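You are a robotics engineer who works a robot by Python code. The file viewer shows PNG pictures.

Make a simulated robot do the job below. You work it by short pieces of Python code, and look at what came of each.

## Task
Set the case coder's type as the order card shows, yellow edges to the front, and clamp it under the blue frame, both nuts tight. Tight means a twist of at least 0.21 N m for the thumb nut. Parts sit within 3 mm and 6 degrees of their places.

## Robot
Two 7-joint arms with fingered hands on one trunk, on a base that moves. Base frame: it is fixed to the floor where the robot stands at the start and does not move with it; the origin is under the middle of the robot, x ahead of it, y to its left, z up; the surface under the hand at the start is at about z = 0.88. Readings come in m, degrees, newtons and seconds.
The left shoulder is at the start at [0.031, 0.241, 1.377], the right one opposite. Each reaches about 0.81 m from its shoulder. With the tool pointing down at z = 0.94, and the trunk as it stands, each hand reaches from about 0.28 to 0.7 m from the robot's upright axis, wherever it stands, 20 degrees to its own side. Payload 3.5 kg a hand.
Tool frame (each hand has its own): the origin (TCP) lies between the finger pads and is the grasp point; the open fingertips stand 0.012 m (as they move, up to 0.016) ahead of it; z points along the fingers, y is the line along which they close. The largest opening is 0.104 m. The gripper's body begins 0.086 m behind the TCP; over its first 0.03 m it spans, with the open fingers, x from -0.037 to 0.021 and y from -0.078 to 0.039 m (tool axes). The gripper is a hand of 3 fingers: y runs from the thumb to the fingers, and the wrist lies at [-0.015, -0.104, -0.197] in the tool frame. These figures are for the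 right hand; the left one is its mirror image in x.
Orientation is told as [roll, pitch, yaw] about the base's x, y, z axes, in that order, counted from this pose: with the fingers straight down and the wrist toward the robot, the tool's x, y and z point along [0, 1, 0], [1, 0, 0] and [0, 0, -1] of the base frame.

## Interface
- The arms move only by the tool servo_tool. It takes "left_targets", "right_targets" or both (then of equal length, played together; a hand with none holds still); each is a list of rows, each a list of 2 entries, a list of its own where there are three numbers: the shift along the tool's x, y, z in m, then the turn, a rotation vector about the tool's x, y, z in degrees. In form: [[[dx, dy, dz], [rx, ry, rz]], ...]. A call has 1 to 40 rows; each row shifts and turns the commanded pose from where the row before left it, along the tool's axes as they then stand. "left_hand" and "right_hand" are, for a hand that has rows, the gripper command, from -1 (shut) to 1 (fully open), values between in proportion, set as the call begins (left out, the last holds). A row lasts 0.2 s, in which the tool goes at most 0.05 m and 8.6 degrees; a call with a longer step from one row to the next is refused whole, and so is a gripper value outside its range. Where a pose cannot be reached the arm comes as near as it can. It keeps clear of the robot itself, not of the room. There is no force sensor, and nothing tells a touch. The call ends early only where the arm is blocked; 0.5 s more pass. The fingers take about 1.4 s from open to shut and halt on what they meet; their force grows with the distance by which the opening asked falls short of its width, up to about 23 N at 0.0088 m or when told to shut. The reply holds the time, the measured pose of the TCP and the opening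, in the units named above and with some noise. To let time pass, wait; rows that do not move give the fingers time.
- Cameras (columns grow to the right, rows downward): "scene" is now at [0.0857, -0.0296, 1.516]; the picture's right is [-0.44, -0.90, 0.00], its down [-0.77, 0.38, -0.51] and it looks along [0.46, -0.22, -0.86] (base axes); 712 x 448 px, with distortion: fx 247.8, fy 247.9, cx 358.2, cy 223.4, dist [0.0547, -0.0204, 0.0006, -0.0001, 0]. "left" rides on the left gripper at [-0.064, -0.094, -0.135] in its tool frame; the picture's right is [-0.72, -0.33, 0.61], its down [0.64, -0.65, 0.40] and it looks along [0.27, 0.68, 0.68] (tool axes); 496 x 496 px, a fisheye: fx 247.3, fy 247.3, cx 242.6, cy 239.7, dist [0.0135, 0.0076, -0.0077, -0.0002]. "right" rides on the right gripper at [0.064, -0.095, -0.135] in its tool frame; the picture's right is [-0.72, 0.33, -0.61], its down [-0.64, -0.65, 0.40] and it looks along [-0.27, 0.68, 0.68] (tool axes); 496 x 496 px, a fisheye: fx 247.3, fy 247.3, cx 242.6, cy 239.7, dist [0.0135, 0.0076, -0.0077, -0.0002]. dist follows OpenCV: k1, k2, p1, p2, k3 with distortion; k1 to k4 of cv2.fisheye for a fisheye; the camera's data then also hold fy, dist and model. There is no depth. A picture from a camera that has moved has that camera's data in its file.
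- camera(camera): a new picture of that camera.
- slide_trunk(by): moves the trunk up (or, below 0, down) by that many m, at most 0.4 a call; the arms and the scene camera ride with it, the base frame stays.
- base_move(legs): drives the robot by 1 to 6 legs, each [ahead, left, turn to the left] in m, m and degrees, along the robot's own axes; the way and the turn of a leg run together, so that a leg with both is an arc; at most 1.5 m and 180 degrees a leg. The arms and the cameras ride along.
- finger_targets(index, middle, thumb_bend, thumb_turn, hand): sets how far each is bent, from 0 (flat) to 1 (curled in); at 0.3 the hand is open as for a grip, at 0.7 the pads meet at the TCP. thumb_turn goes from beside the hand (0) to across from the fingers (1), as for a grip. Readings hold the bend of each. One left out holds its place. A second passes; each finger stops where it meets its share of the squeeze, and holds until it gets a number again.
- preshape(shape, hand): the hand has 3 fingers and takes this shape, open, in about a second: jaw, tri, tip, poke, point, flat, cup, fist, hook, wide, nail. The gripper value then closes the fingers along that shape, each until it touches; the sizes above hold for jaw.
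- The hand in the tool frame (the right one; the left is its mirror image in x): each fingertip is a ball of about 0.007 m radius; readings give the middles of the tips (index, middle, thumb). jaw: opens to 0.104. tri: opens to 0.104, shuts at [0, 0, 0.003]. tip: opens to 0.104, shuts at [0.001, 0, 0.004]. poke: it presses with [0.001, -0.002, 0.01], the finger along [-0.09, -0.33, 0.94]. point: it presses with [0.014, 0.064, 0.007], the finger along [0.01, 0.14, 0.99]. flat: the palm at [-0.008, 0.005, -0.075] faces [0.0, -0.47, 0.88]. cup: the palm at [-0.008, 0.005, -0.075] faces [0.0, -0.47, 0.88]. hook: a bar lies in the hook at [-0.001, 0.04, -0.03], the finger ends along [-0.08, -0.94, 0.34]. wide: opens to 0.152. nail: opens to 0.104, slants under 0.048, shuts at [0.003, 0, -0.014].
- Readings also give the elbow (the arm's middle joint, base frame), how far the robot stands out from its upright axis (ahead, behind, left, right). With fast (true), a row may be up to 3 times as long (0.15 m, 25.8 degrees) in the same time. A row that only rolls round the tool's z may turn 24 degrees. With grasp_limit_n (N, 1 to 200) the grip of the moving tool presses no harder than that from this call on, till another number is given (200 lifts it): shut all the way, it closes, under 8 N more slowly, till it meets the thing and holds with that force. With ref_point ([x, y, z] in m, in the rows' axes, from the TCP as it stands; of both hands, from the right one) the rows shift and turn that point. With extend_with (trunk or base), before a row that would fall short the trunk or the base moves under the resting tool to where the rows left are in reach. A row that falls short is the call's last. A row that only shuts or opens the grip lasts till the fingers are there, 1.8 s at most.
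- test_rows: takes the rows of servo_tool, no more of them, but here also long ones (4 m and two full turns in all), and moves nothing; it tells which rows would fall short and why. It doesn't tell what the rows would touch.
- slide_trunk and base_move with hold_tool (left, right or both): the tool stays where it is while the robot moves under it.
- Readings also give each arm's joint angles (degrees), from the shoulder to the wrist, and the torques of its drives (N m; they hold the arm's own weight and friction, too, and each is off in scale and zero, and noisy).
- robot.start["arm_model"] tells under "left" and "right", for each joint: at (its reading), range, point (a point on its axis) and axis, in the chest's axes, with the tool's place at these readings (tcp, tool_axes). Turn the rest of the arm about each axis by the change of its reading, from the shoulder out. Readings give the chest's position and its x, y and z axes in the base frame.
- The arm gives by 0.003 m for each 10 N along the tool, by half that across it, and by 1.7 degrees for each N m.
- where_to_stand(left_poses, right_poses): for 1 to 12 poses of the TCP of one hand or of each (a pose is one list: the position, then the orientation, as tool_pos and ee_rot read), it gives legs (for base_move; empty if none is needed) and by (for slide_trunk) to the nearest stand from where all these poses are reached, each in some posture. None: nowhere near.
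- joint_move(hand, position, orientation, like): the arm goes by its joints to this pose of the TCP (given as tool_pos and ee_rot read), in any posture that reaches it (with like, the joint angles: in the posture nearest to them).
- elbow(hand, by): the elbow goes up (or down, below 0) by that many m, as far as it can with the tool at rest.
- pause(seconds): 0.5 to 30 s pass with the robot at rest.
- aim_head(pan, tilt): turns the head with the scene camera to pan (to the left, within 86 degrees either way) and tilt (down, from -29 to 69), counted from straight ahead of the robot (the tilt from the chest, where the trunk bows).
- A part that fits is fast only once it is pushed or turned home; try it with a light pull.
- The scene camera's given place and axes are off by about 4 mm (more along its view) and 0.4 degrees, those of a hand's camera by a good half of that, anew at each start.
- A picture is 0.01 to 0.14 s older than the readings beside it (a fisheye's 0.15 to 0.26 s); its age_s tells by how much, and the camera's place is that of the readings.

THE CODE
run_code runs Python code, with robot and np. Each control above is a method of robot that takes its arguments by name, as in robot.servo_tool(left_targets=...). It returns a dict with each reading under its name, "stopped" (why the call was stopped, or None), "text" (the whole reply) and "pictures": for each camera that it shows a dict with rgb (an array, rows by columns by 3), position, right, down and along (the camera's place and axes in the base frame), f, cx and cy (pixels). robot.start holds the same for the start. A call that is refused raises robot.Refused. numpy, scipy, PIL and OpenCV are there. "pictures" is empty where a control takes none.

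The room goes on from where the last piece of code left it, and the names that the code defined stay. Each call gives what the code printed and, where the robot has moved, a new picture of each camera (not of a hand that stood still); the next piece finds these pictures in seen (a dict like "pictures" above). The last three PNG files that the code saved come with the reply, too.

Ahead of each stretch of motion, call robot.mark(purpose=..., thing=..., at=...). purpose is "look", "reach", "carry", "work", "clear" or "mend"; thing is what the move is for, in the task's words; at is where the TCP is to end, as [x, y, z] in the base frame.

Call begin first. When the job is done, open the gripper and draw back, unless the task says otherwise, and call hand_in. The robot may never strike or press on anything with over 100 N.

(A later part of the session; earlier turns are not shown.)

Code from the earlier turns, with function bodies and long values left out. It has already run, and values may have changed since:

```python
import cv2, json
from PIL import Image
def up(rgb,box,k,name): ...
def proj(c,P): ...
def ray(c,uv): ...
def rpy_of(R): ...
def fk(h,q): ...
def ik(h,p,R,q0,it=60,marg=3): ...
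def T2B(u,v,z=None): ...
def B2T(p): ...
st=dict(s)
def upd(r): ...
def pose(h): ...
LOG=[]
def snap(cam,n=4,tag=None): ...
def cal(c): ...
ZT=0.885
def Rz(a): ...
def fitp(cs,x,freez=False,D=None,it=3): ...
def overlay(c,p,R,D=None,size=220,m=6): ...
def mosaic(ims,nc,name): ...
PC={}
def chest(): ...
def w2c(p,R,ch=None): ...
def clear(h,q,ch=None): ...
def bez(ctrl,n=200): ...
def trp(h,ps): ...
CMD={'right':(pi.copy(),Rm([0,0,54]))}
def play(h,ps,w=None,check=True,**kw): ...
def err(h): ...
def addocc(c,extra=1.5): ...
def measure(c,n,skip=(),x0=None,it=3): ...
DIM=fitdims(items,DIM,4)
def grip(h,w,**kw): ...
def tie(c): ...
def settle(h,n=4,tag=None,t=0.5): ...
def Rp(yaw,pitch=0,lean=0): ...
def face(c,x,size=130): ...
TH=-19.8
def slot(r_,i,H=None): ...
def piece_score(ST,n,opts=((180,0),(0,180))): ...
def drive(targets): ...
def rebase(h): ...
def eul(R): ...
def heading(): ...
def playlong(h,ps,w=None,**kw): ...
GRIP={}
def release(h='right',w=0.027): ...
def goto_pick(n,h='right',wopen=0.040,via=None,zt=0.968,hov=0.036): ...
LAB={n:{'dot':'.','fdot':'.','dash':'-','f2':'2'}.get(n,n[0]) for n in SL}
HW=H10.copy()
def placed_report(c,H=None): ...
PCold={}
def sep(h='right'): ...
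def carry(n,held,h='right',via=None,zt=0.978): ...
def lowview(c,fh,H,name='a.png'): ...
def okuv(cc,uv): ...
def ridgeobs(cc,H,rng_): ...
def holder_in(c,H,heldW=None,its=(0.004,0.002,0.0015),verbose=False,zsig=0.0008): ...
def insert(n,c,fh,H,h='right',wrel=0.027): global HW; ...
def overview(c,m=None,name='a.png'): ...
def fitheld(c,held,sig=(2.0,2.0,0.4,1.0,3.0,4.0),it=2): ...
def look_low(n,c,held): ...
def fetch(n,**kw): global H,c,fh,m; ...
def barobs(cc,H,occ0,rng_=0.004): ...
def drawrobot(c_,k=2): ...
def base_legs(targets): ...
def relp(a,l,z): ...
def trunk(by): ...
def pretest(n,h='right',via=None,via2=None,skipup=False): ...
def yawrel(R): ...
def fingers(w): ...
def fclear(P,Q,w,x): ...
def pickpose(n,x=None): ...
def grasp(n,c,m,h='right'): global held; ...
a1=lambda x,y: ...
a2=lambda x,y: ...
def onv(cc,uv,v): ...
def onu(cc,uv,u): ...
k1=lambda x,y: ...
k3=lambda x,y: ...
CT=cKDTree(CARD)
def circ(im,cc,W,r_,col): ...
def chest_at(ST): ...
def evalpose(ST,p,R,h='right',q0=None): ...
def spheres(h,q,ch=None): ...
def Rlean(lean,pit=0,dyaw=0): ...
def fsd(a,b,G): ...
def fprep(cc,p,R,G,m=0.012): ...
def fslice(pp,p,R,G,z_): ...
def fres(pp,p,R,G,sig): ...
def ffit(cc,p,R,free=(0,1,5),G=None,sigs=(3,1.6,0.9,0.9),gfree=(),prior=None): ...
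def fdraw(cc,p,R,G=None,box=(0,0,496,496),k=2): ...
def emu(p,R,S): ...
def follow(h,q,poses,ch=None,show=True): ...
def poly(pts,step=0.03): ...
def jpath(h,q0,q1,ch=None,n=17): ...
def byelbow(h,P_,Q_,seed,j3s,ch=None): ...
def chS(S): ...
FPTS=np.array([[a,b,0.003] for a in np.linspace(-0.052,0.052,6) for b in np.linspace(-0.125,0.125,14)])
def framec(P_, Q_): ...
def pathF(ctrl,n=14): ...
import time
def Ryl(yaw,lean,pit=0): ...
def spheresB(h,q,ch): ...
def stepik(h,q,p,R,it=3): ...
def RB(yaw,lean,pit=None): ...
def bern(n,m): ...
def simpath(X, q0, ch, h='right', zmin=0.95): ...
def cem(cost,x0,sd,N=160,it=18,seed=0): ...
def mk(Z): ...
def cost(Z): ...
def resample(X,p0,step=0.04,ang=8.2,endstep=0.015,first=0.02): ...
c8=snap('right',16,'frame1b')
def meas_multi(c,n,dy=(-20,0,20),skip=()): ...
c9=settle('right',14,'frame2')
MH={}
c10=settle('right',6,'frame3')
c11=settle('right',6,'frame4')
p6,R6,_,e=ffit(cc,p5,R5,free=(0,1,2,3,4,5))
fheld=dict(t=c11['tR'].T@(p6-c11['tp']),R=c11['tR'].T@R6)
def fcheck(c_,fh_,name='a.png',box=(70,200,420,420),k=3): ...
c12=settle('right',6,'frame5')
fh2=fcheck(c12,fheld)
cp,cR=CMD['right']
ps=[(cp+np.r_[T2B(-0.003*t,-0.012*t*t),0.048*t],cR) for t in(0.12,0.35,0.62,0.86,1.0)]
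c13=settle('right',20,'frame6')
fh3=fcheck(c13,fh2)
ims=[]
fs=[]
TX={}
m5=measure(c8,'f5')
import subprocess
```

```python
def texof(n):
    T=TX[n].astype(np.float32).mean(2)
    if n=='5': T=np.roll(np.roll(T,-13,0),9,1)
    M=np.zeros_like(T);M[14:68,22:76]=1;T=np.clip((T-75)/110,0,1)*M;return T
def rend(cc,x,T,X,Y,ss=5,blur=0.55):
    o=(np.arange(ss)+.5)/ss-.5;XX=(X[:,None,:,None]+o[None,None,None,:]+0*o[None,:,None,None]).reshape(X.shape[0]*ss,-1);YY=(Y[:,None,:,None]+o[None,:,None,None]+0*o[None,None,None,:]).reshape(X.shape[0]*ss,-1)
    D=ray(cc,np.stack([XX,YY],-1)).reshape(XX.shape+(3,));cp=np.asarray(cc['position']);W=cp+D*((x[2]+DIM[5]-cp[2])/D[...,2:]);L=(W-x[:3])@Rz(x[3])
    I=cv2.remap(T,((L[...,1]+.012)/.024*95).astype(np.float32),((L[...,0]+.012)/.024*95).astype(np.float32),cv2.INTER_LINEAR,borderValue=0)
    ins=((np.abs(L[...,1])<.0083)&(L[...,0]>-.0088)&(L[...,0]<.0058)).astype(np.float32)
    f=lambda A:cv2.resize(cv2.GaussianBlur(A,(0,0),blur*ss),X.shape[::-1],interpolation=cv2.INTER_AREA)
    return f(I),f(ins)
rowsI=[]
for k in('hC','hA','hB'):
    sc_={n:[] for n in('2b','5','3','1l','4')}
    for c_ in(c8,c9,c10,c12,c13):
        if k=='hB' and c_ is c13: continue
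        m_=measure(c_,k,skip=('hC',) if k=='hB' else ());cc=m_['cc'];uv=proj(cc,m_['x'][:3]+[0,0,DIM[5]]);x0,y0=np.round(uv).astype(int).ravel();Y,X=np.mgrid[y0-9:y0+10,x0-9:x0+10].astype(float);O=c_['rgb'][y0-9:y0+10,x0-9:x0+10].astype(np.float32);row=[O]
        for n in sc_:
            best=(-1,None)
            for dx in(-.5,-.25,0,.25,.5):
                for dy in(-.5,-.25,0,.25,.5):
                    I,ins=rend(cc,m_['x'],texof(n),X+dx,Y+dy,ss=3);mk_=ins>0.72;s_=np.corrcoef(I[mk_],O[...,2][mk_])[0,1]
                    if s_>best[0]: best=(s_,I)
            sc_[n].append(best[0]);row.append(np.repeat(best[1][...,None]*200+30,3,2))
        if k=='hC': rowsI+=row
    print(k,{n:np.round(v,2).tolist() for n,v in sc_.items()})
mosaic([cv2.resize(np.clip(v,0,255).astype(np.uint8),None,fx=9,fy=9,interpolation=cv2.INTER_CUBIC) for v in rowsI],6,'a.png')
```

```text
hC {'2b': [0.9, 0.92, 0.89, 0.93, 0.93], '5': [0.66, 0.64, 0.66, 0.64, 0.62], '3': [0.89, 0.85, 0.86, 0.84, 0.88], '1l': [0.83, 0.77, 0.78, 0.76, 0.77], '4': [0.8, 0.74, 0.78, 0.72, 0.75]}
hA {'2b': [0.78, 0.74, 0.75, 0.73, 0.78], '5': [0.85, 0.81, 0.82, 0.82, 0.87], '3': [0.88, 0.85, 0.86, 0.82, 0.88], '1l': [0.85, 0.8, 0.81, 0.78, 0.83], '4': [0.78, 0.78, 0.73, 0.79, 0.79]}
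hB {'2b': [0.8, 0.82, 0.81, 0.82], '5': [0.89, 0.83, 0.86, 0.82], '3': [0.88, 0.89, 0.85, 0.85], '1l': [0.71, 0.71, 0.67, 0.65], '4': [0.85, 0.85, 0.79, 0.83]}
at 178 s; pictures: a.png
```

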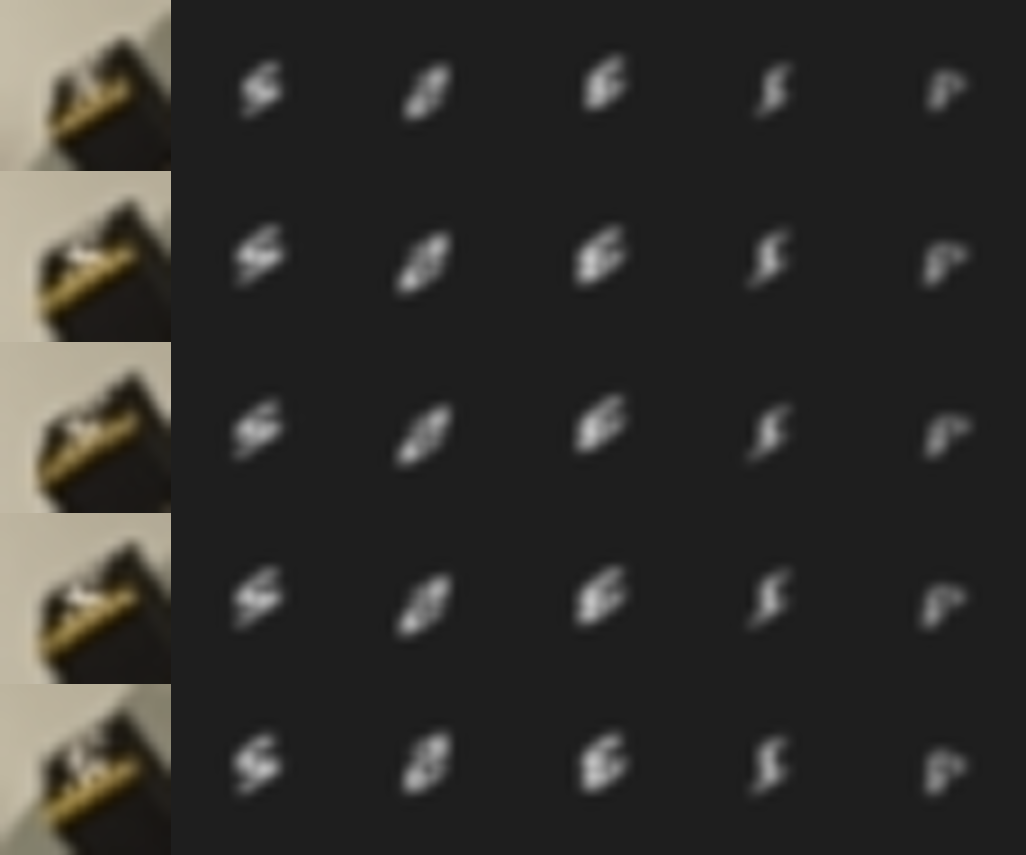

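```python
import itertools
qt=np.array([30,40,-50,80,30,-60,40.]);Pr,Qr,_,_=fk('right',qt)
for sg in itertools.product((1,-1),repeat=7):
    Pl=fk('left',qt*sg)[0]
    if np.linalg.norm(Pl-Pr*[1,-1,1])<0.012: print(sg);MIR=np.array(sg,float)
PC['hC']=np.r_[T2B(0.823,0.191),ZT,TH+233];PC['hA']=np.r_[T2B(0.749,0.187),ZT,TH+187];PC['hB']=np.r_[T2B(0.807,0.142),ZT,TH+226]
STs=np.array([[u,v,hd,dz] for u in(-0.012,-0.05,-0.09) for v in np.arange(-0.4,0.11,0.05) for hd in np.arange(-30,61,10) for dz in(-0.1,-0.05,0,0.06)])
def ev2(ST,P_,Q_,h='right'): return np.minimum(evalpose(ST,P_,Q_,h)[0],evalpose(ST,P_+[0,0,0.05],Q_,h)[0])
t0=time.time();E={}
s8=slot('b',8,HW)+[0,0,0.02];s7=slot('b',7,HW)+[0,0,0.02]
for ln in(-20,0,20):
    for pt in(0,): E['b8',ln]=ev2(STs,s8,Ryl(-90,ln,pt))
E['1r']=ev2(STs,PC['1r'][:3]+[0,0,0.02],Rp(PC['1r'][3]+180));E['b7']=ev2(STs,s7,Ryl(0,0))
E['1rR']=ev2(STs,PC['1r'][:3]+[0,0,0.02],Rp(PC['1r'][3]));E['b7R']=ev2(STs,s7,Ryl(180,0))
E['fp']=ev2(STs,np.r_[HW[:2],0.925],Ryl(90,0));E['fg']=ev2(STs,np.r_[T2B(0.63,-0.43),0.9],Ryl(25,0))
E['nA']=np.max([ev2(STs,np.r_[T2B(0.366,-0.05),0.895],Ryl(y,0)) for y in(60,120)],0);E['nB']=np.max([ev2(STs,np.r_[T2B(0.555,-0.27),0.895],Ryl(y,0)) for y in(30,90)],0)
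for nm,v in(('sA',-0.143),('sB',-0.359)):
    for y in(-30,30,90,150,200): E[nm,y]=evalpose(STs,np.r_[T2B(0.313,v),0.93],Ryl(y,0))[0]
print(time.time()-t0)
b8=np.max([E['b8',l] for l in(-20,0,20)],0)
sc_=np.min([b8,E['1r'],E['b7'],E['fp'],E['fg'],E['nA'],E['nB']],0)
for i in np.argsort(-sc_)[:14]: print(STs[i].round(3),round(sc_[i]),{k:int(v[i]) for k,v in E.items()})
```

```text
(1, 1, 1, 1, 1, 1, 1)
39.02567648887634
[-0.09 -0.35 60.    0.06] 20 {('b8', -20): -99, ('b8', 0): 12, ('b8', 20): 20, '1r': 23, 'b7': 20, '1rR': -99, 'b7R': 34, 'fp': 26, 'fg': 26, 'nA': 24, 'nB': 24, ('sA', -30): 10, ('sA', 30): 39, ('sA', 90): 41, ('sA', 150): 41, ('sA', 200): 31, ('sB', -30): 14, ('sB', 30): 21, ('sB', 90): 22, ('sB', 150): 41, ('sB', 200): 41}
[-0.05 -0.35 60.    0.06] 18 {('b8', -20): -99, ('b8', 0): 19, ('b8', 20): 19, '1r': 23, 'b7': 18, '1rR': -99, 'b7R': 34, 'fp': 21, 'fg': 26, 'nA': 24, 'nB': 23, ('sA', -30): 0, ('sA', 30): 36, ('sA', 90): 41, ('sA', 150): 41, ('sA', 200): 34, ('sB', -30): 16, ('sB', 30): 18, ('sB', 90): 23, ('sB', 150): 39, ('sB', 200): 41}
[-0.012 -0.4   60.     0.06 ] 17 {('b8', -20): -99, ('b8', 0): 23, ('b8', 20): 19, '1r': 23, 'b7': 17, '1rR': -99, 'b7R': 34, 'fp': 21, 'fg': 26, 'nA': 24, 'nB': 24, ('sA', -30): 0, ('sA', 30): 33, ('sA', 90): 41, ('sA', 150): 41, ('sA', 200): 33, ('sB', -30): -7, ('sB', 30): 2, ('sB', 90): 23, ('sB', 150): 36, ('sB', 200): 41}
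[-0.09 -0.3  60.    0.06] 17 {('b8', -20): -99, ('b8', 0): 13, ('b8', 20): 20, '1r': 23, 'b7': 16, '1rR': -99, 'b7R': 34, 'fp': 23, 'fg': 26, 'nA': 24, 'nB': 23, ('sA', -30): 11, ('sA', 30): 34, ('sA', 90): 39, ('sA', 150): 41, ('sA', 200): 34, ('sB', -30): 18, ('sB', 30): 21, ('sB', 90): 4, ('sB', 150): 41, ('sB', 200): 41}
[-0.05 -0.4  60.    0.06] 17 {('b8', -20): -99, ('b8', 0): 16, ('b8', 20): 20, '1r': 23, 'b7': 16, '1rR': -99, 'b7R': 34, 'fp': 25, 'fg': 26, 'nA': 23, 'nB': 23, ('sA', -30): 10, ('sA', 30): 36, ('sA', 90): 41, ('sA', 150): 41, ('sA', 200): 25, ('sB', -30): 11, ('sB', 30): 21, ('sB', 90): 27, ('sB', 150): 41, ('sB', 200): 41}
[-0.012 -0.35  60.     0.06 ] 17 {('b8', -20): -99, ('b8', 0): 26, ('b8', 20): 19, '1r': 23, 'b7': 16, '1rR': -99, 'b7R': 34, 'fp': 17, 'fg': 26, 'nA': 24, 'nB': 23, ('sA', -30): -16, ('sA', 30): 29, ('sA', 90): 37, ('sA', 150): 41, ('sA', 200): 37, ('sB', -30): 1, ('sB', 30): 0, ('sB', 90): 23, ('sB', 150): 33, ('sB', 200): 38}
[-0.09 -0.25 60.    0.06] 15 {('b8', -20): -99, ('b8', 0): 14, ('b8', 20): 20, '1r': 23, 'b7': 14, '1rR': -99, 'b7R': 34, 'fp': 23, 'fg': 25, 'nA': 24, 'nB': 23, ('sA', -30): 11, ('sA', 30): 28, ('sA', 90): 35, ('sA', 150): 41, ('sA', 200): 37, ('sB', -30): 20, ('sB', 30): 23, ('sB', 90): -99, ('sB', 150): 28, ('sB', 200): 36}
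[-0.05 -0.3  60.    0.06] 14 {('b8', -20): -99, ('b8', 0): 21, ('b8', 20): 18, '1r': 23, 'b7': 13, '1rR': -99, 'b7R': 34, 'fp': 18, 'fg': 17, 'nA': 23, 'nB': 24, ('sA', -30): -6, ('sA', 30): 32, ('sA', 90): 35, ('sA', 150): 41, ('sA', 200): 37, ('sB', -30): 18, ('sB', 30): 19, ('sB', 90): 4, ('sB', 150): 38, ('sB', 200): 40}
[-0.012 -0.3   60.     0.06 ] 12 {('b8', -20): -99, ('b8', 0): 26, ('b8', 20): 18, '1r': 23, 'b7': 12, '1rR': -99, 'b7R': 34, 'fp': 14, 'fg': 16, 'nA': 24, 'nB': 23, ('sA', -30): -20, ('sA', 30): 20, ('sA', 90): 30, ('sA', 150): 41, ('sA', 200): 40, ('sB', -30): 5, ('sB', 30): 3, ('sB', 90): 7, ('sB', 150): 32, ('sB', 200): 34}
[-0.012 -0.1   40.     0.06 ] 11 {('b8', -20): 7, ('b8', 0): -99, ('b8', 20): 11, '1r': 23, 'b7': 12, '1rR': -99, 'b7R': 34, 'fp': 13, 'fg': 26, 'nA': 23, 'nB': 23, ('sA', -30): 1, ('sA', 30): 1, ('sA', 90): 28, ('sA', 150): 41, ('sA', 200): 38, ('sB', -30): 19, ('sB', 30): 27, ('sB', 90): 40, ('sB', 150): 35, ('sB', 200): 32}
[-0.012 -0.05  40.     0.06 ] 11 {('b8', -20): 11, ('b8', 0): 3, ('b8', 20): 17, '1r': 23, 'b7': 15, '1rR': -99, 'b7R': 30, 'fp': 25, 'fg': 11, 'nA': 24, 'nB': 23, ('sA', -30): 7, ('sA', 30): 8, ('sA', 90): 28, ('sA', 150): 40, ('sA', 200): 40, ('sB', -30): 16, ('sB', 30): -99, ('sB', 90): 41, ('sB', 150): 19, ('sB', 200): 24}
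[-0.09 -0.15 30.    0.  ] 10 {('b8', -20): 10, ('b8', 0): -99, ('b8', 20): -18, '1r': 21, 'b7': 10, '1rR': -99, 'b7R': 27, 'fp': 24, 'fg': 13, 'nA': 24, 'nB': 23, ('sA', -30): 0, ('sA', 30): 22, ('sA', 90): 34, ('sA', 150): 41, ('sA', 200): 26, ('sB', -30): 13, ('sB', 30): 18, ('sB', 90): 28, ('sB', 150): 41, ('sB', 200): 28}
[-0.05 -0.15 20.    0.  ] 9 {('b8', -20): 8, ('b8', 0): -99, ('b8', 20): -23, '1r': 22, 'b7': 10, '1rR': -99, 'b7R': 26, 'fp': 23, 'fg': 23, 'nA': 24, 'nB': 24, ('sA', -30): -17, ('sA', 30): 17, ('sA', 90): 35, ('sA', 150): 40, ('sA', 200): 25, ('sB', -30): 13, ('sB', 30): 16, ('sB', 90): 33, ('sB', 150): 40, ('sB', 200): 26}
[-0.05 -0.4  60.    0.  ] 9 {('b8', -20): -99, ('b8', 0): 21, ('b8', 20): 17, '1r': 23, 'b7': 8, '1rR': -99, 'b7R': 34, 'fp': 13, 'fg': 26, 'nA': 24, 'nB': 24, ('sA', -30): -13, ('sA', 30): 25, ('sA', 90): 34, ('sA', 150): 41, ('sA', 200): 30, ('sB', -30): -9, ('sB', 30): 6, ('sB', 90): 13, ('sB', 150): 28, ('sB', 200): 36}
at 178 s; pictures: none, as the robot has not moved
```

```python
ch=chest();q0=np.array(st['right_joint angles']);cp,cR=CMD['right']
xs=np.r_[B2T(cp[:2]),cp[2],-0.3,55,0];print(np.abs(Ryl(*xs[3:])-cR).max())
FPL=FPTS@fh3['R'].T+fh3['t']
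def fcl(X):
    N,M,_=X.shape;x=X[:,::3].reshape(-1,6);P=np.c_[T2B(x[:,0],x[:,1]).T,x[:,2]];Q=RB(x[:,3],x[:,4],x[:,5]);E_=FPL[[0,6,13,70,76,83]]
    W=P[:,None]+np.einsum('nij,kj->nki',Q,E_);d=CT.query(W.reshape(-1,3),workers=-1)[0].reshape(N,-1).min(1);uu=(W[...,:2]@Rz(TH)[:2,0]).reshape(N,-1).max(1);return d,uu
Bm=bern(5,36)
def mk(Z):
    X=Bm@np.concatenate([np.broadcast_to(xs,(len(Z),1,6)),Z],1);X[...,2]=xs[2];X[...,4]=55;X[...,5]=0;return X
def cost(Z):
    X=mk(Z);r=simpath(X,q0,ch);d=np.diff(X,axis=1);Ln=np.linalg.norm(d[...,:3],axis=2).sum(1);A=np.abs(d[...,3]).sum(1);fd,fu=fcl(X)
    Xd=np.repeat(X[:,-1:],4,1);Xd[...,2]=np.linspace(0.96,0.9,4);r2=simpath(Xd,r['q'],ch)
    return Ln*10+A*0.01+r['L']*0.01+sum(np.maximum(0,0.024-r_['cl'])*1500+np.maximum(0,10-r_['mg'])*2+np.maximum(0,r_['er']-0.003)*2000+np.maximum(0,0.03-r_['sf'])*1000 for r_ in(r,r2))+np.maximum(0,0.04-fd)*1000+np.maximum(0,fu-0.855)*1000+((X[:,-1,[0,1,3]]-[0.62,-0.43,-65])**2/np.array([0.04,0.02,25])**2).sum(1)
Z0=np.array([[0.797,-0.18,0.96,0,55,0],[0.78,-0.32,0.96,-10,55,0],[0.70,-0.40,0.96,-40,55,0],[0.63,-0.43,0.96,-65,55,0]])
b4_=cem(cost,Z0,np.tile([0.02,0.03,0,12,0,0],(4,1)),N=128,it=20,seed=2);print(b4_[0]);print(b4_[1].round(3))
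X=mk(b4_[1][None]);r=simpath(X,q0,ch);print({k:r[k].round(3) for k in('mg','cl','sf','er','L','low')},fcl(X))
for i in list(range(0,36,3))+[35]: print(X[0,i].round(3),r['QS'][0,i].round(),clear('right',r['QS'][0,i],ch)[:2])
Xd=bez(np.vstack([xs,b4_[1]]),300);Xd[:,2]=xs[2];Xd[:,4]=55;Xd[:,5]=0
psB=resample(Xd,cp,step=0.026,ang=5,first=0.008,endstep=0.01);P_,Q_=psB[-1];print(len(psB),trp('right',psB+[(P_-[0,0,0.03],Q_),(P_-[0,0,0.062],Q_),(P_,Q_)]))
```

```text
0.0
9.255368661248237
[[  0.794  -0.163   0.96    7.59   55.      0.   ]
 [  0.746  -0.307   0.96  -11.93   55.      0.   ]
 [  0.679  -0.352   0.96  -30.813  55.      0.   ]
 [  0.628  -0.429   0.96  -40.754  55.      0.   ]]
{'mg': array([10.874]), 'cl': array([0.022]), 'sf': array([0.243]), 'er': array([0.]), 'L': array([96.396]), 'low': array([0.952])} (array([0.04061198]), array([0.85125435]))
[ 0.796 -0.031  0.96  -0.3   55.     0.   ] [  79.   71. -113.   55.  151.    9.   29.] (np.float64(0.022), 'fore7')
[ 0.794 -0.076  0.96   1.267 55.     0.   ] [  68.   80. -100.   63.  136.    8.   37.] (np.float64(0.027), 'hand4')
[ 0.787 -0.121  0.96   0.825 55.     0.   ] [ 62.  87. -97.  71. 128.  11.  46.] (np.float64(0.023), 'hand4')
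[ 0.778 -0.165  0.96  -1.238 55.     0.   ] [ 60.  94. -99.  79. 129.  17.  46.] (np.float64(0.04), 'hand4')
[ 0.765 -0.206  0.96  -4.563 55.     0.   ] [  57.   99. -101.   87.  134.   23.   44.] (np.float64(0.066), 'hand4')
[ 0.751 -0.244  0.96  -8.816 55.     0.   ] [  55.  104. -103.   95.  138.   30.   41.] (np.float64(0.093), 'hand4')
[  0.734  -0.278   0.96  -13.688  55.      0.   ] [  53.  108. -106.  102.  143.   37.   40.] (np.float64(0.118), 'hand4')
[  0.716  -0.309   0.96  -18.895  55.      0.   ] [  52.  111. -109.  109.  146.   44.   39.] (np.float64(0.141), 'hand4')
[  0.697  -0.337   0.96  -24.181  55.      0.   ] [  51.  114. -112.  115.  149.   52.   38.] (np.float64(0.162), 'hand4')
[  0.678  -0.363   0.96  -29.313  55.      0.   ] [  51.  115. -115.  121.  151.   59.   39.] (np.float64(0.176), 'fing')
[  0.659  -0.388   0.96  -34.084  55.      0.   ] [  51.  116. -119.  125.  153.   66.   40.] (np.float64(0.19), 'fing')
[  0.64   -0.412   0.96  -38.313  55.      0.   ] [  51.  117. -123.  129.  153.   72.   42.] (np.float64(0.207), 'fing')
[  0.628  -0.429   0.96  -40.754  55.      0.   ] [  50.  117. -126.  131.  153.   75.   44.] (np.float64(0.22), 'fing')
19 every row is in reach
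at 178 s; pictures: scene
```

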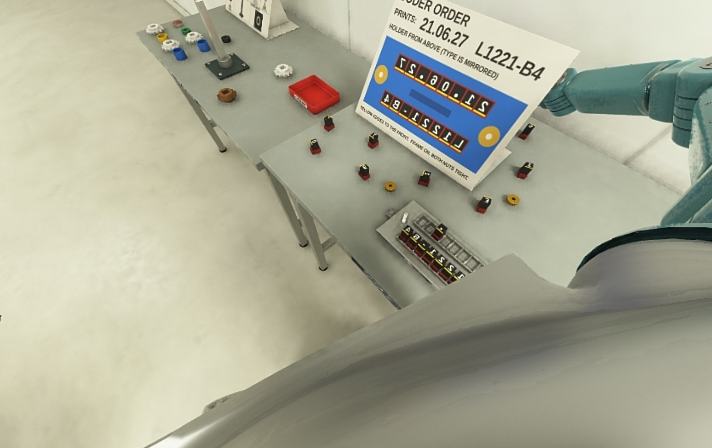

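```python
print(min(CT.query(P_+FPL@Q_.T)[0].min() for P_,Q_ in psB),min((P_+FPL@Q_.T)[:,2].min() for P_,Q_ in psB))
Xd2=Xd.copy();tt=np.clip((np.linspace(0,1,300)-0.82)/0.18,0,1);Xd2[:,2]-=0.012*tt**2
Xe=np.repeat(Xd2[-1:],30,0);Xe[:,2]=np.linspace(Xd2[-1,2],0.921,30);Xd2=np.vstack([Xd2,Xe[1:]])
psB=resample(Xd2,cp,step=0.024,ang=4,first=0.006,endstep=0.006);print(len(psB))
for P_,Q_ in psB[-8:]:
    W=P_+FPL@Q_.T;print(B2T(P_[:2]).round(3),P_[2].round(3),W[:,2].min().round(3),min(np.linalg.norm(W[:,:2]-x[:2],axis=1).min() for x in PC.values()).round(3))
robot.mark(purpose='carry',thing='blue frame',at=np.r_[psB[-1][0][:2],0.9].tolist())
r,cl=playlong('right',psB);print(cl)
c14=settle('right',4,'frame7');print(err('right'),c14['q'],c14['tips']);fh4=fcheck(c14,fh3)
```

```text
0.04083909621086246 0.9438938483911155
23
[ 0.686 -0.353] 0.96 0.944 0.029
[ 0.672 -0.371] 0.96 0.944 0.03
[ 0.658 -0.389] 0.959 0.943 0.034
[ 0.644 -0.407] 0.956 0.94 0.039
[ 0.631 -0.425] 0.95 0.934 0.052
[ 0.628 -0.429] 0.936 0.92 0.056
[ 0.628 -0.429] 0.926 0.91 0.056
[ 0.628 -0.429] 0.921 0.905 0.056
(0.023, 'hand4', 'cam-trunk', 0.305)
(array([-1.1,  0.7, -0.1]), array([-0.27,  0.08,  0.15])) [52.7, 107.8, -132.7, 125.1, 152.9, 79.7, 48.9] [[ 0.002   0.0092  0.0037]
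 [-0.0088 -0.0021 -0.0589]
 [ 0.0018 -0.0104  0.0019]]
frame [ 0.6256 -0.4266] 0.9067 [ -4.73   3.64 -37.5 ] in hand moved [ 0.4 -1.  -0.9] [-3.03  1.01  0.67] e 6.8 sep 0.0197
at 184 s; pictures: scene, right, a.png
```

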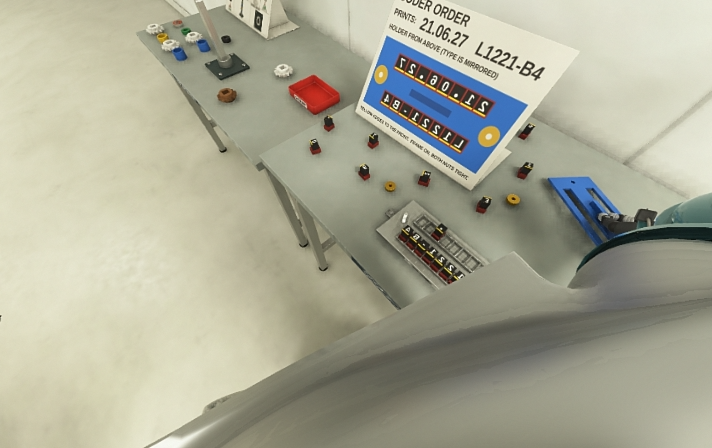

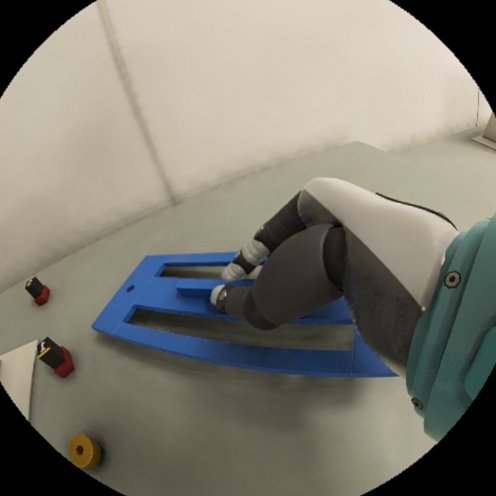

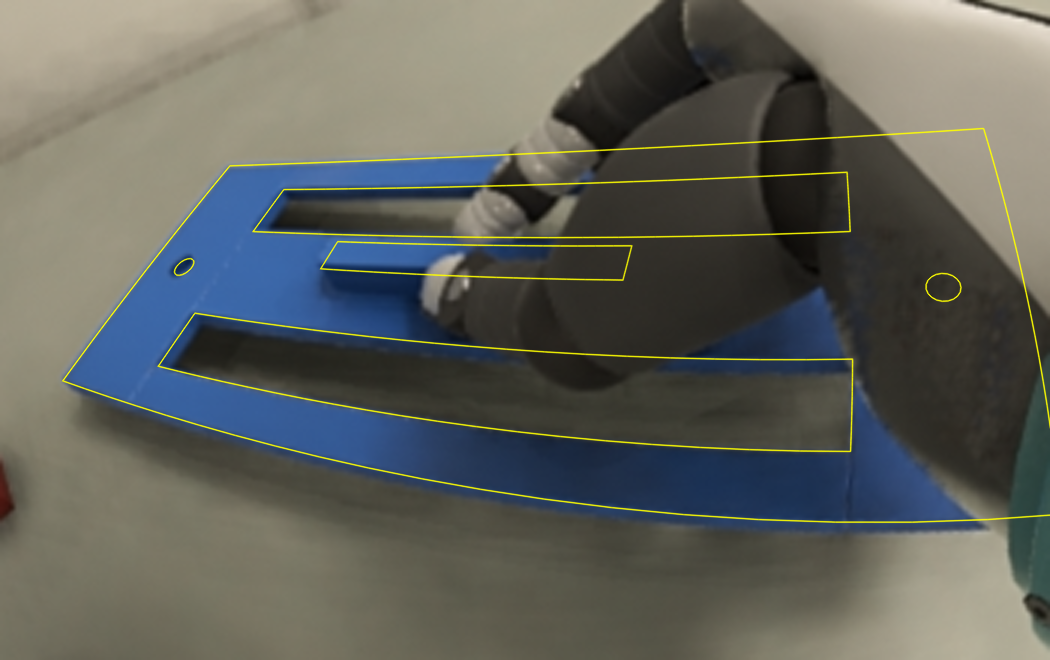

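```python
cp,cR=CMD['right'];ps=[(cp-[0,0,z_],cR) for z_ in(0.007,0.013,0.018,0.0215,0.0235)]
play('right',ps)
c15=settle('right',3,'frame8',t=0.5);print(err('right'),c15['q']);fh5=fcheck(c15,fh4)
```

```text
(array([-0.4, -1.5,  1. ]), array([-0.41,  0.11,  0.05])) [44.4, 99.6, -129.2, 120.6, 155.2, 83.4, 55.5]
frame [ 0.6283 -0.4276] 0.8846 [ -0.06   0.93 -36.81] in hand moved [0.4 1.4 0.5] [ 4.73 -2.68  0.57] e 6.8 sep 0.0188
at 186 s; pictures: scene, right, a.png
```

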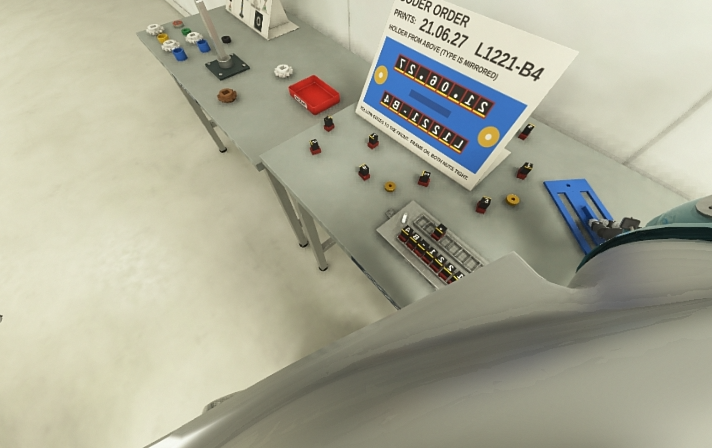

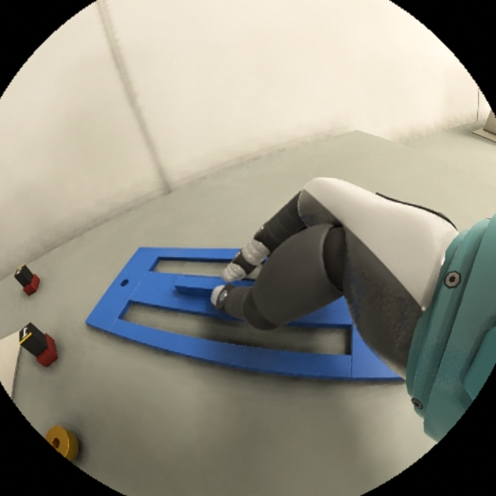

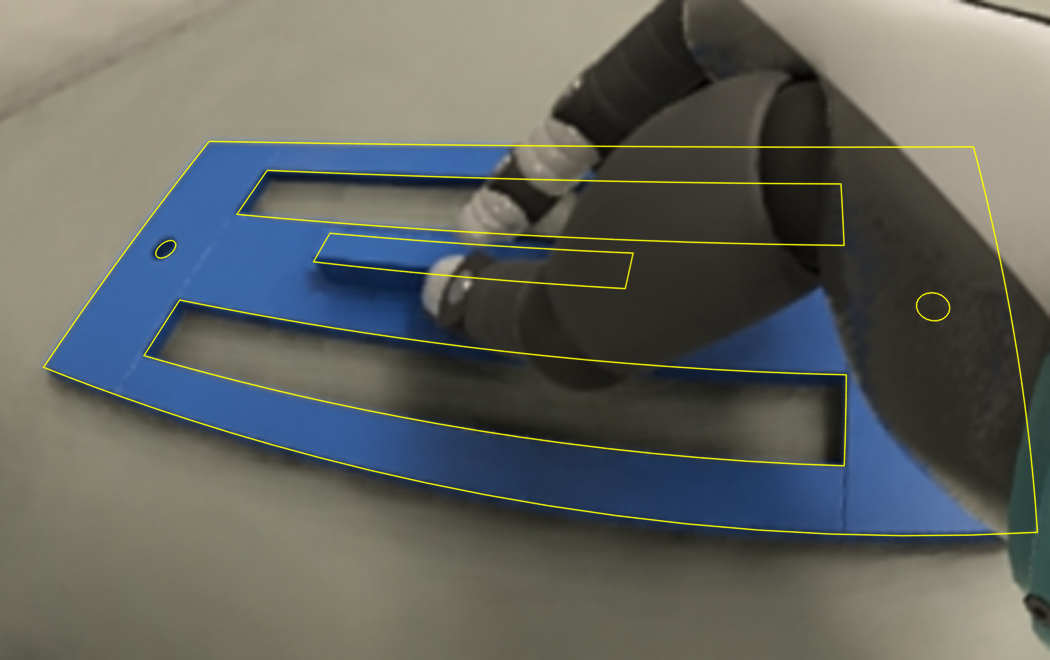

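```python
FP,FRot=np.r_[fh5['W'][0][:2],ZT],Rz(TH-36.8)
STs=np.array([[u,v,hd,dz] for u in(-0.015,-0.05) for v in np.arange(-0.25,0.21,0.04) for hd in np.arange(0,81,10) for dz in(-0.1,-0.05,0,0.06)])
PS={n:piece_score(STs,n) for n in('7','2a','6','0','dot')}
sc_=np.min([PS['7'][0],PS['2a'][1],PS['6'][1],PS['0'][1],PS['dot'][0]],0)
for i in np.argsort(-sc_)[:8]: print(STs[i].round(3),round(sc_[i]),{k:v[:,i].astype(int).tolist() for k,v in PS.items()})
sc_=np.min([v.max(0) for v in PS.values()],0);print()
for i in np.argsort(-sc_)[:8]: print(STs[i].round(3),round(sc_[i]),{k:v[:,i].astype(int).tolist() for k,v in PS.items()})
```

```text
[-0.015  0.19  10.    -0.05 ] 9 {'7': [8, 10], '2a': [3, 15], '6': [-99, 12], '0': [-35, 8], 'dot': [18, 4]}
[-0.015  0.15  20.     0.   ] 9 {'7': [8, 10], '2a': [4, 23], '6': [-99, 16], '0': [-30, 12], 'dot': [15, 8]}
[-0.05  0.19 10.   -0.1 ] 7 {'7': [7, 10], '2a': [4, 9], '6': [-99, 7], '0': [-37, 6], 'dot': [13, 4]}
[-0.015  0.19   0.    -0.1  ] 6 {'7': [7, 10], '2a': [-99, 11], '6': [-99, 9], '0': [-44, 8], 'dot': [6, 5]}
[-0.05  0.15 20.   -0.05] 6 {'7': [5, 10], '2a': [4, 18], '6': [-99, 16], '0': [-30, 12], 'dot': [18, 8]}
[-0.05  0.19 20.   -0.05] 5 {'7': [10, 10], '2a': [8, 17], '6': [-99, 9], '0': [-22, 5], 'dot': [19, 1]}
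[-0.015  0.19  20.     0.   ] 5 {'7': [12, 10], '2a': [10, 17], '6': [-35, 9], '0': [-22, 5], 'dot': [14, 1]}
[-0.015  0.15  10.    -0.05 ] 5 {'7': [4, 10], '2a': [-99, 17], '6': [-99, 15], '0': [-42, 15], 'dot': [6, 12]}

[-0.015  0.07  20.     0.06 ] 17 {'7': [17, -99], '2a': [8, 29], '6': [-37, 23], '0': [-20, 20], 'dot': [-99, 16]}
[-0.05  0.03 30.    0.06] 17 {'7': [16, -99], '2a': [6, 32], '6': [-25, 26], '0': [-3, 23], 'dot': [-99, 19]}
[-0.015  0.07  30.     0.06 ] 15 {'7': [14, 0], '2a': [5, 31], '6': [-39, 24], '0': [-20, 20], 'dot': [-99, 16]}
[-0.05  0.03 40.    0.06] 14 {'7': [14, -99], '2a': [5, 31], '6': [-33, 24], '0': [-5, 20], 'dot': [-99, 16]}
[-0.05 -0.01 40.    0.06] 13 {'7': [13, -99], '2a': [2, 32], '6': [-99, 31], '0': [0, 27], 'dot': [-99, 24]}
[-0.015  0.03  30.     0.06 ] 13 {'7': [13, -99], '2a': [4, 32], '6': [-99, 30], '0': [-18, 27], 'dot': [-99, 21]}
[-0.015 -0.01  30.     0.06 ] 13 {'7': [13, -99], '2a': [5, 32], '6': [-99, 32], '0': [-11, 18], 'dot': [-99, 14]}
[-0.05  0.07 30.    0.06] 13 {'7': [18, -99], '2a': [8, 26], '6': [-31, 20], '0': [-6, 16], 'dot': [-99, 13]}
at 186 s; pictures: none, as the robot has not moved
```

```python
cp,cR=CMD['right']
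robot.mark(purpose='clear',thing='blue frame',at=(cp+[0,0,0.19]).tolist())
grip('right',0.034)
play('right',[(cp+[0,0,0.006],cR),(cp+[0,0,0.018],cR)])
trunk(0.176);print(st['right_joint angles'],pose('right')[0],pose('left')[0])
R2=[-0.035,0.04,28.];S2=R2+[0.058];ch2=chS(S2);chn=chest()
for n in('2a','6','0','dot'): GRIP[n]=(0,0,0)
GRIP['7']=(180,0,0);GRIP['1r']=(180,0,0)
q0=np.array(st['right_joint angles'])
for n in('7','dot','6'):
  for zz in(0.97,1.0,1.03):
    P_,Q_=pickpose(n);P_=np.r_[P_[:2],zz];s_,q1,inf=evalpose(np.array([S2]),P_,Q_);q1=q1[0];print(n,zz,q1.round(),s_.round(),jpath('right',q0,q1,ch2),jpath('right',q0,q1,chn))
```

```text
chest [-0.1452, -0.3624, 1.4329] [0.5784, 0.8156, -0.0163] [-0.526, 0.228]
[15.9, 100.8, -102.1, 123.7, 159.7, 83.1, 55.1] [ 0.4428 -0.6175  1.092 ] [-0.307   0.1716  1.1884]
7 0.97 [ 17.  20. -42.  96.  -9. -82.  69.] [33.] {'L': 0.83, 'dev': 0.18, 'card': 0.059, 'wall': 0.4, 'low': 0.938} {'L': 0.83, 'dev': 0.18, 'card': 0.088, 'wall': 0.234, 'low': 0.928}
7 1.0 [ 18.  20. -41. 102.  -7. -87.  67.] [28.] {'L': 0.85, 'dev': 0.19, 'card': 0.074, 'wall': 0.4, 'low': 0.961} {'L': 0.85, 'dev': 0.19, 'card': 0.094, 'wall': 0.234, 'low': 0.951}
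7 1.03 [ 19.  20. -40. 106.  -6. -92.  65.] [23.] {'L': 0.86, 'dev': 0.2, 'card': 0.089, 'wall': 0.4, 'low': 0.983} {'L': 0.86, 'dev': 0.2, 'card': 0.096, 'wall': 0.234, 'low': 0.973}
dot 0.97 [ 29.   1. -54.  76. -12. -83.  75.] [24.] {'L': 0.86, 'dev': 0.13, 'card': 0.096, 'wall': 0.448, 'low': 0.911} {'L': 0.86, 'dev': 0.13, 'card': 0.08, 'wall': 0.234, 'low': 0.9}
dot 1.0 [ 29.   1. -53.  82. -12. -88.  73.] [24.] {'L': 0.88, 'dev': 0.15, 'card': 0.111, 'wall': 0.449, 'low': 0.933} {'L': 0.88, 'dev': 0.15, 'card': 0.085, 'wall': 0.234, 'low': 0.922}
dot 1.03 [ 30.   1. -51.  87. -12. -93.  70.] [22.] {'L': 0.89, 'dev': 0.16, 'card': 0.123, 'wall': 0.449, 'low': 0.955} {'L': 0.89, 'dev': 0.16, 'card': 0.089, 'wall': 0.234, 'low': 0.944}
6 0.97 [ 14.  53. -51. 110.  55. -41. -17.] [34.] {'L': 0.6, 'dev': 0.07, 'card': 0.13, 'wall': 0.447, 'low': 0.958} {'L': 0.6, 'dev': 0.07, 'card': 0.081, 'wall': 0.234, 'low': 0.948}
6 1.0 [ 15.  56. -49. 115.  55. -44. -14.] [29.] {'L': 0.61, 'dev': 0.07, 'card': 0.132, 'wall': 0.448, 'low': 0.988} {'L': 0.61, 'dev': 0.07, 'card': 0.086, 'wall': 0.234, 'low': 0.978}
6 1.03 [ 17.  59. -48. 120.  57. -47. -11.] [24.] {'L': 0.62, 'dev': 0.07, 'card': 0.134, 'wall': 0.448, 'low': 1.018} {'L': 0.62, 'dev': 0.07, 'card': 0.09, 'wall': 0.234, 'low': 1.008}
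at 191 s; pictures: scene, right, left
```

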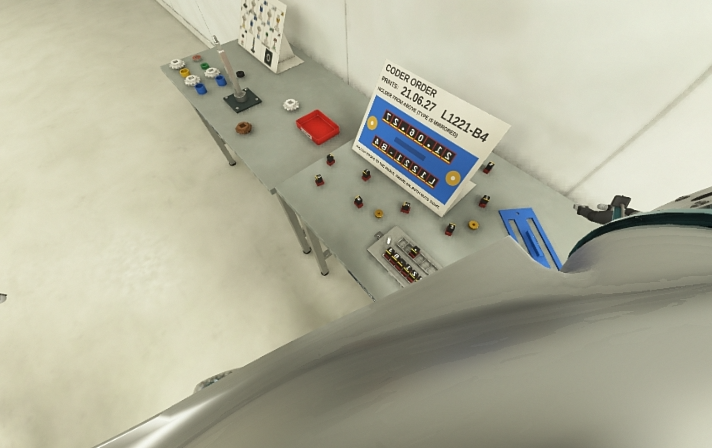

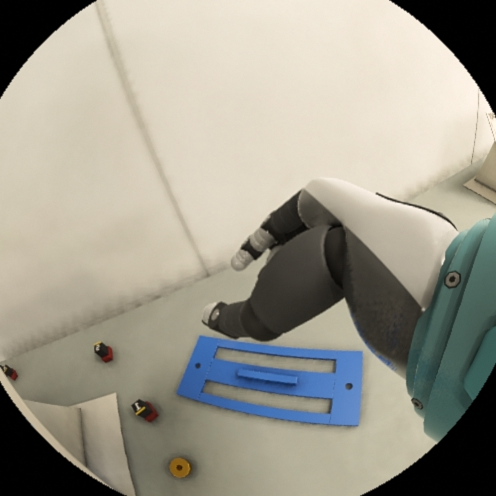

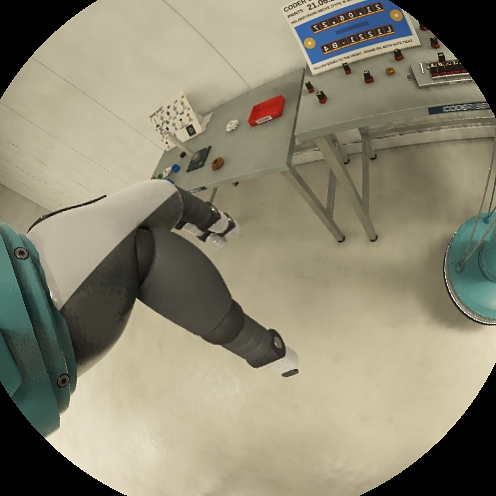

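```python
c16=snap('right',4,'frame9');c16['tp'],c16['tR']=pose('right');c16['tips']=np.array(st['right_fingertips']);addocc(tie(c16))
FP,FRot,_,e=ffit(cal(c16),FP,FRot);print(B2T(FP[:2]),eul(Rz(TH).T@FRot),e)
P_,Q_=pickpose('6');robot.mark(purpose='reach',thing='type 6',at=P_.tolist())
drive([R2]);rebase('right');rebase('left')
P1=np.r_[P_[:2],0.975];q0=np.array(st['right_joint angles'])
q1,ok=ik('right',*w2c(P1,Q_),[20,50,-55,110,55,-45,-17]);print(ok,q1.round(),jpath('right',q0,q1))
cs=snap('scene',4)
for n in('6','2a','0','dot','7'):
    m_=measure(cs,n);print(n,((m_['x']-PC[n])*[1e3,1e3,0,1]).round(1),round(m_['e'],1))
```

```text
[ 0.62709079 -0.4271182 ] [  0.     0.   -36.54] 4.713138867287582
legs [[0.339, 0.297, -46.5]] now [-0.0287  0.042  28.1   ] stands out [0.423, 0.24, 0.576, 0.664]
True [ 16.  56. -53. 113.  53. -41. -14.] {'L': 0.61, 'dev': 0.07, 'card': 0.126, 'wall': 0.445, 'low': 0.963}
6 [ 0.8  0.6  0.  -0.9] 8.4
2a [ 1.1  0.1  0.  -0.8] 9.9
0 [ 0.7  0.6  0.  -4.2] 7.3
dot [ 0.8  0.8  0.  -2.5] 11.2
7 [ 0.9  0.8  0.  -1.1] 13.7
at 194 s; pictures: scene, right, left
```

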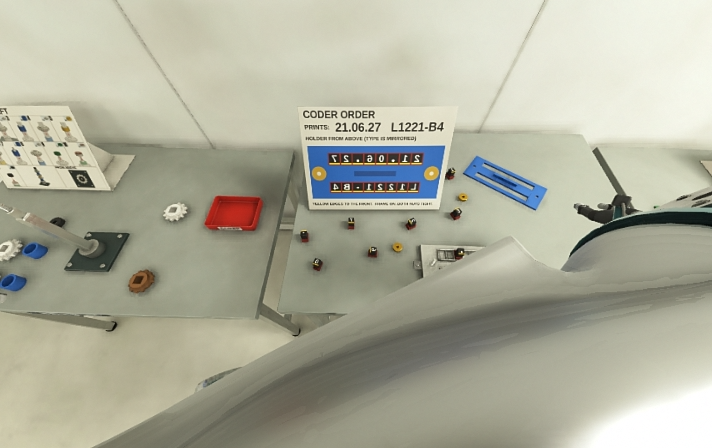

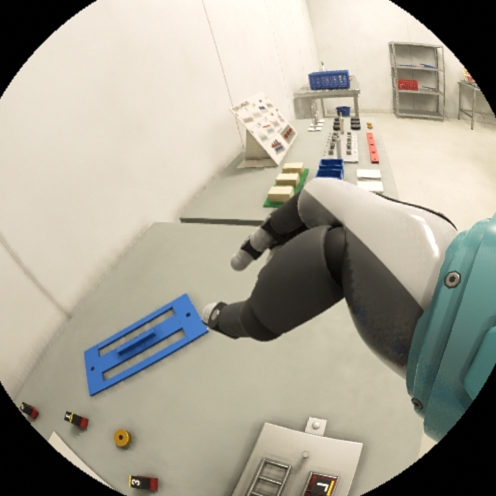

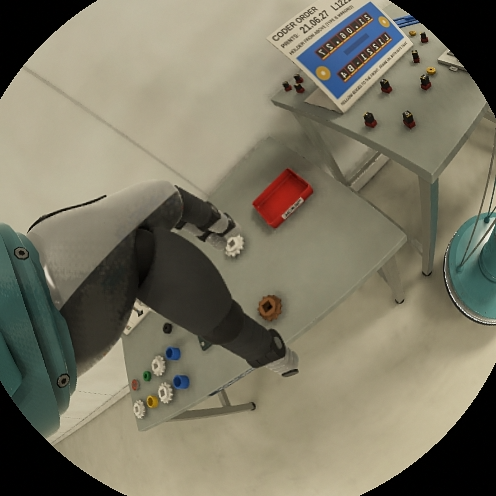

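```python
P1=np.r_[P_[:2],0.995];q1,ok=ik('right',*w2c(P1,Q_),[20,50,-55,110,55,-45,-17]);print(jpath('right',q0,q1))
r=upd(robot.joint_move(hand='right',position=P1.tolist(),orientation=rpy_of(Q_).tolist(),like=q1.tolist()));CMD['right']=(P1,Q_);print(st['right_joint angles'],err('right'))
print(pretest('6'))
```

```text
{'L': 0.61, 'dev': 0.07, 'card': 0.127, 'wall': 0.445, 'low': 0.983}
[16.5, 57.6, -51.5, 116.8, 53.9, -42.6, -11.7] (array([ 1.2, -0.9,  1.7]), array([ 0.05, -0.13, -0.01]))
 clearance (0.128, 'fore8', 'cam-trunk', 0.119)
True
at 197 s; pictures: scene, right
```

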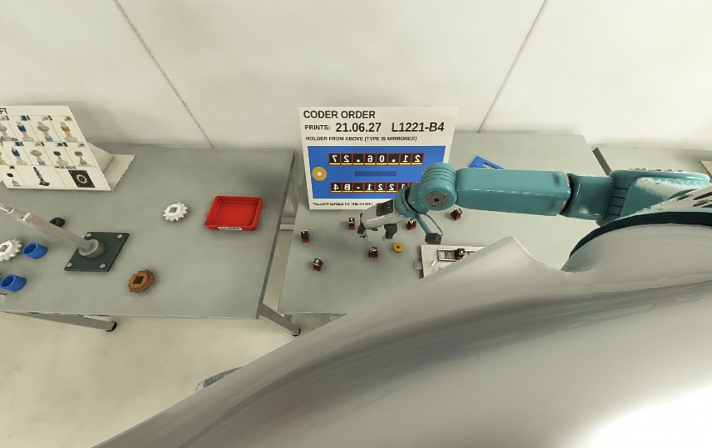

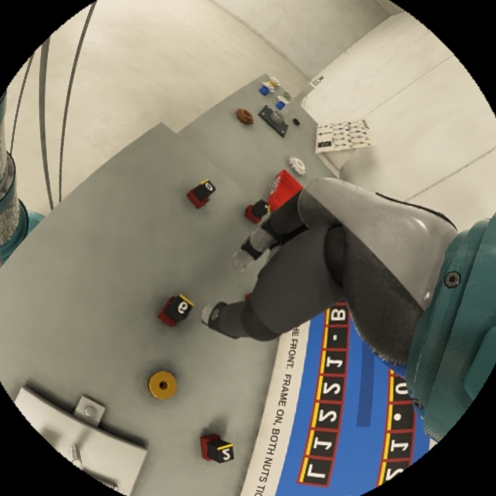

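```python
c17=snap('right',8,'over6');c17['tp'],c17['tR']=pose('right');c17['tips']=np.array(st['right_fingertips']);addocc(tie(c17))
fs=[]
for n in('6','0','2a'):
    m_=measure(c17,n);print(n,((m_['x']-PC[n])*[1e3,1e3,0,1]).round(1),round(m_['e'],1));fs.append(face(c17,m_['x'],300))
mosaic(fs,3,'a.png')
up(cs['rgb'],(295,100,465,215),7,'b.png')
```

```text
6 [ 2.   0.2  0.  -0.3] 4.5
0 [ 1.7  1.6  0.  -2.2] 4.4
2a [ 2.8 -1.8  0.  -0.8] 9.8
at 197 s; pictures: a.png, b.png
```

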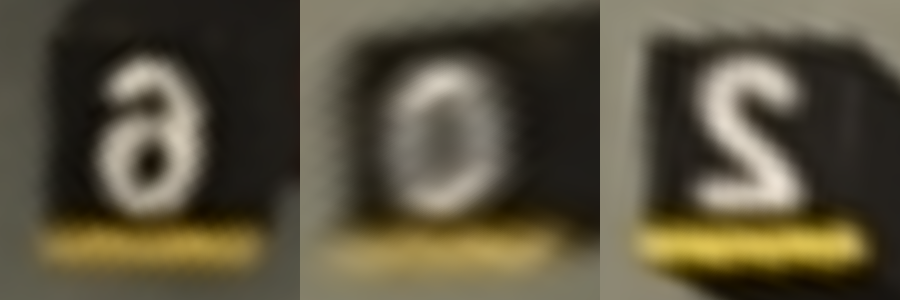

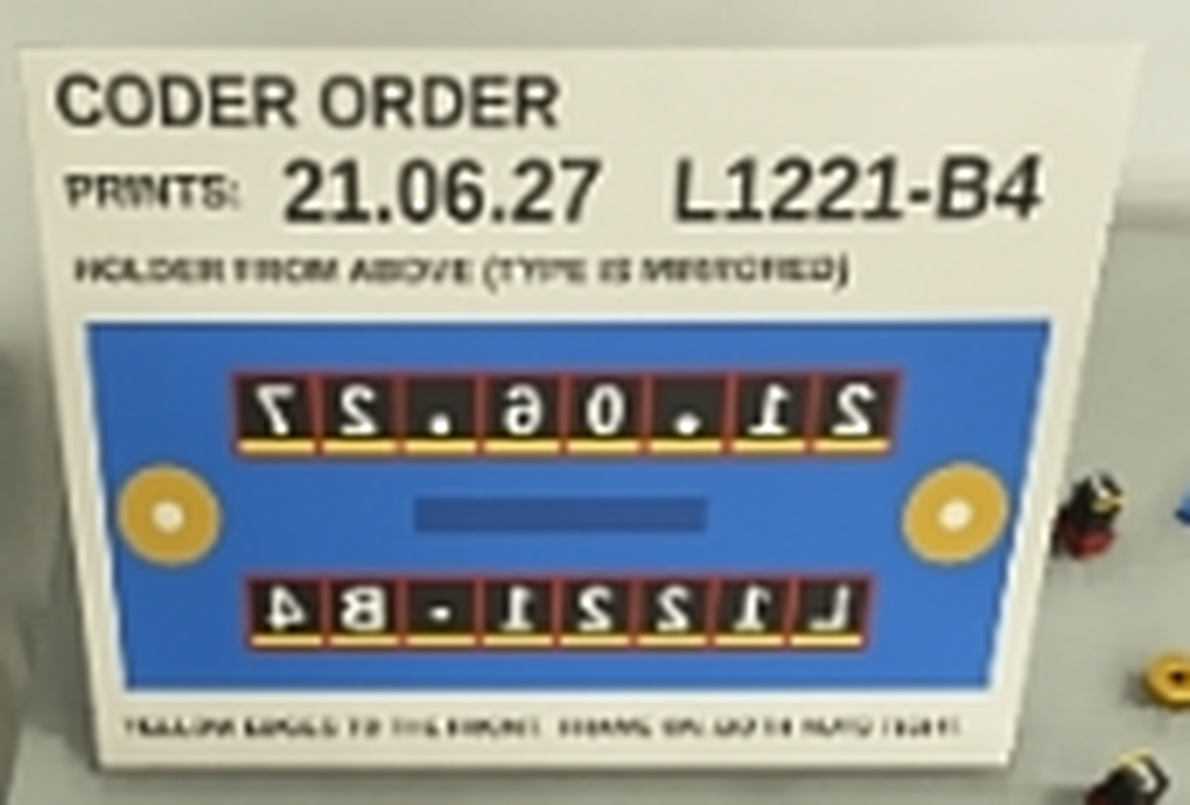

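```python
print(LAB)
PC['6'][:2]+=[0.0014,0.0004]
fetch('6',wopen=0.034)
```

```text
{'B': 'B', '4': '4', 'dash': '-', '1l': '1', '2b': '2', '2c': '2', '1f': '1', 'L': 'L', '7': '7', '2a': '2', 'dot': '.', '6': '6', '0': '0', 'fdot': '.', '1r': '1', 'f2': '2'}
6 rows 3 (0.143, 'fing', 'cam-trunk', 0.119) seen-map [-1.7 -0.2  0.   0. ] e 3.8 err [0.5 0.2 0.5] q [15.2, 53.3, -54.2, 108.1, 53.4, -37.4, -16.7]
 at grip: off [0.8 0.4 3.7] e 3.6 yaw -1.3
 width 0.0173 sep 0.0298
 carried 17 (0.136, 'fore8', 'cam-trunk', 0.119) width 0.0173 sep 0.0298 err [-0.8  0.3  0.5]
 held [ 0.2  0.5 -0.   0.3 -0.4  0.3] e 4.5 free [ 0.1  0.1 -0.   0.7 -0.4  0.3] | b0:4/-0.5/0.2 b1:4/-0.2/0.6 e0+1:29/0.1/0.4 e0-1:3/0.8/0.0 e1+1:4/0.2/0.1 r0:9/0.0/0.2 r1:10/0.8/0.1
 in pocket axes [ 0.44  2.62 14.  ] [-0.63  0.16 -0.39] H shift [-2.53 -1.76  0.95 -0.12] q [21.2, 67.9, -59.9, 87.0, 93.8, -81.0, -142.7]
at 205 s; pictures: scene, right, b.png, a.png
```

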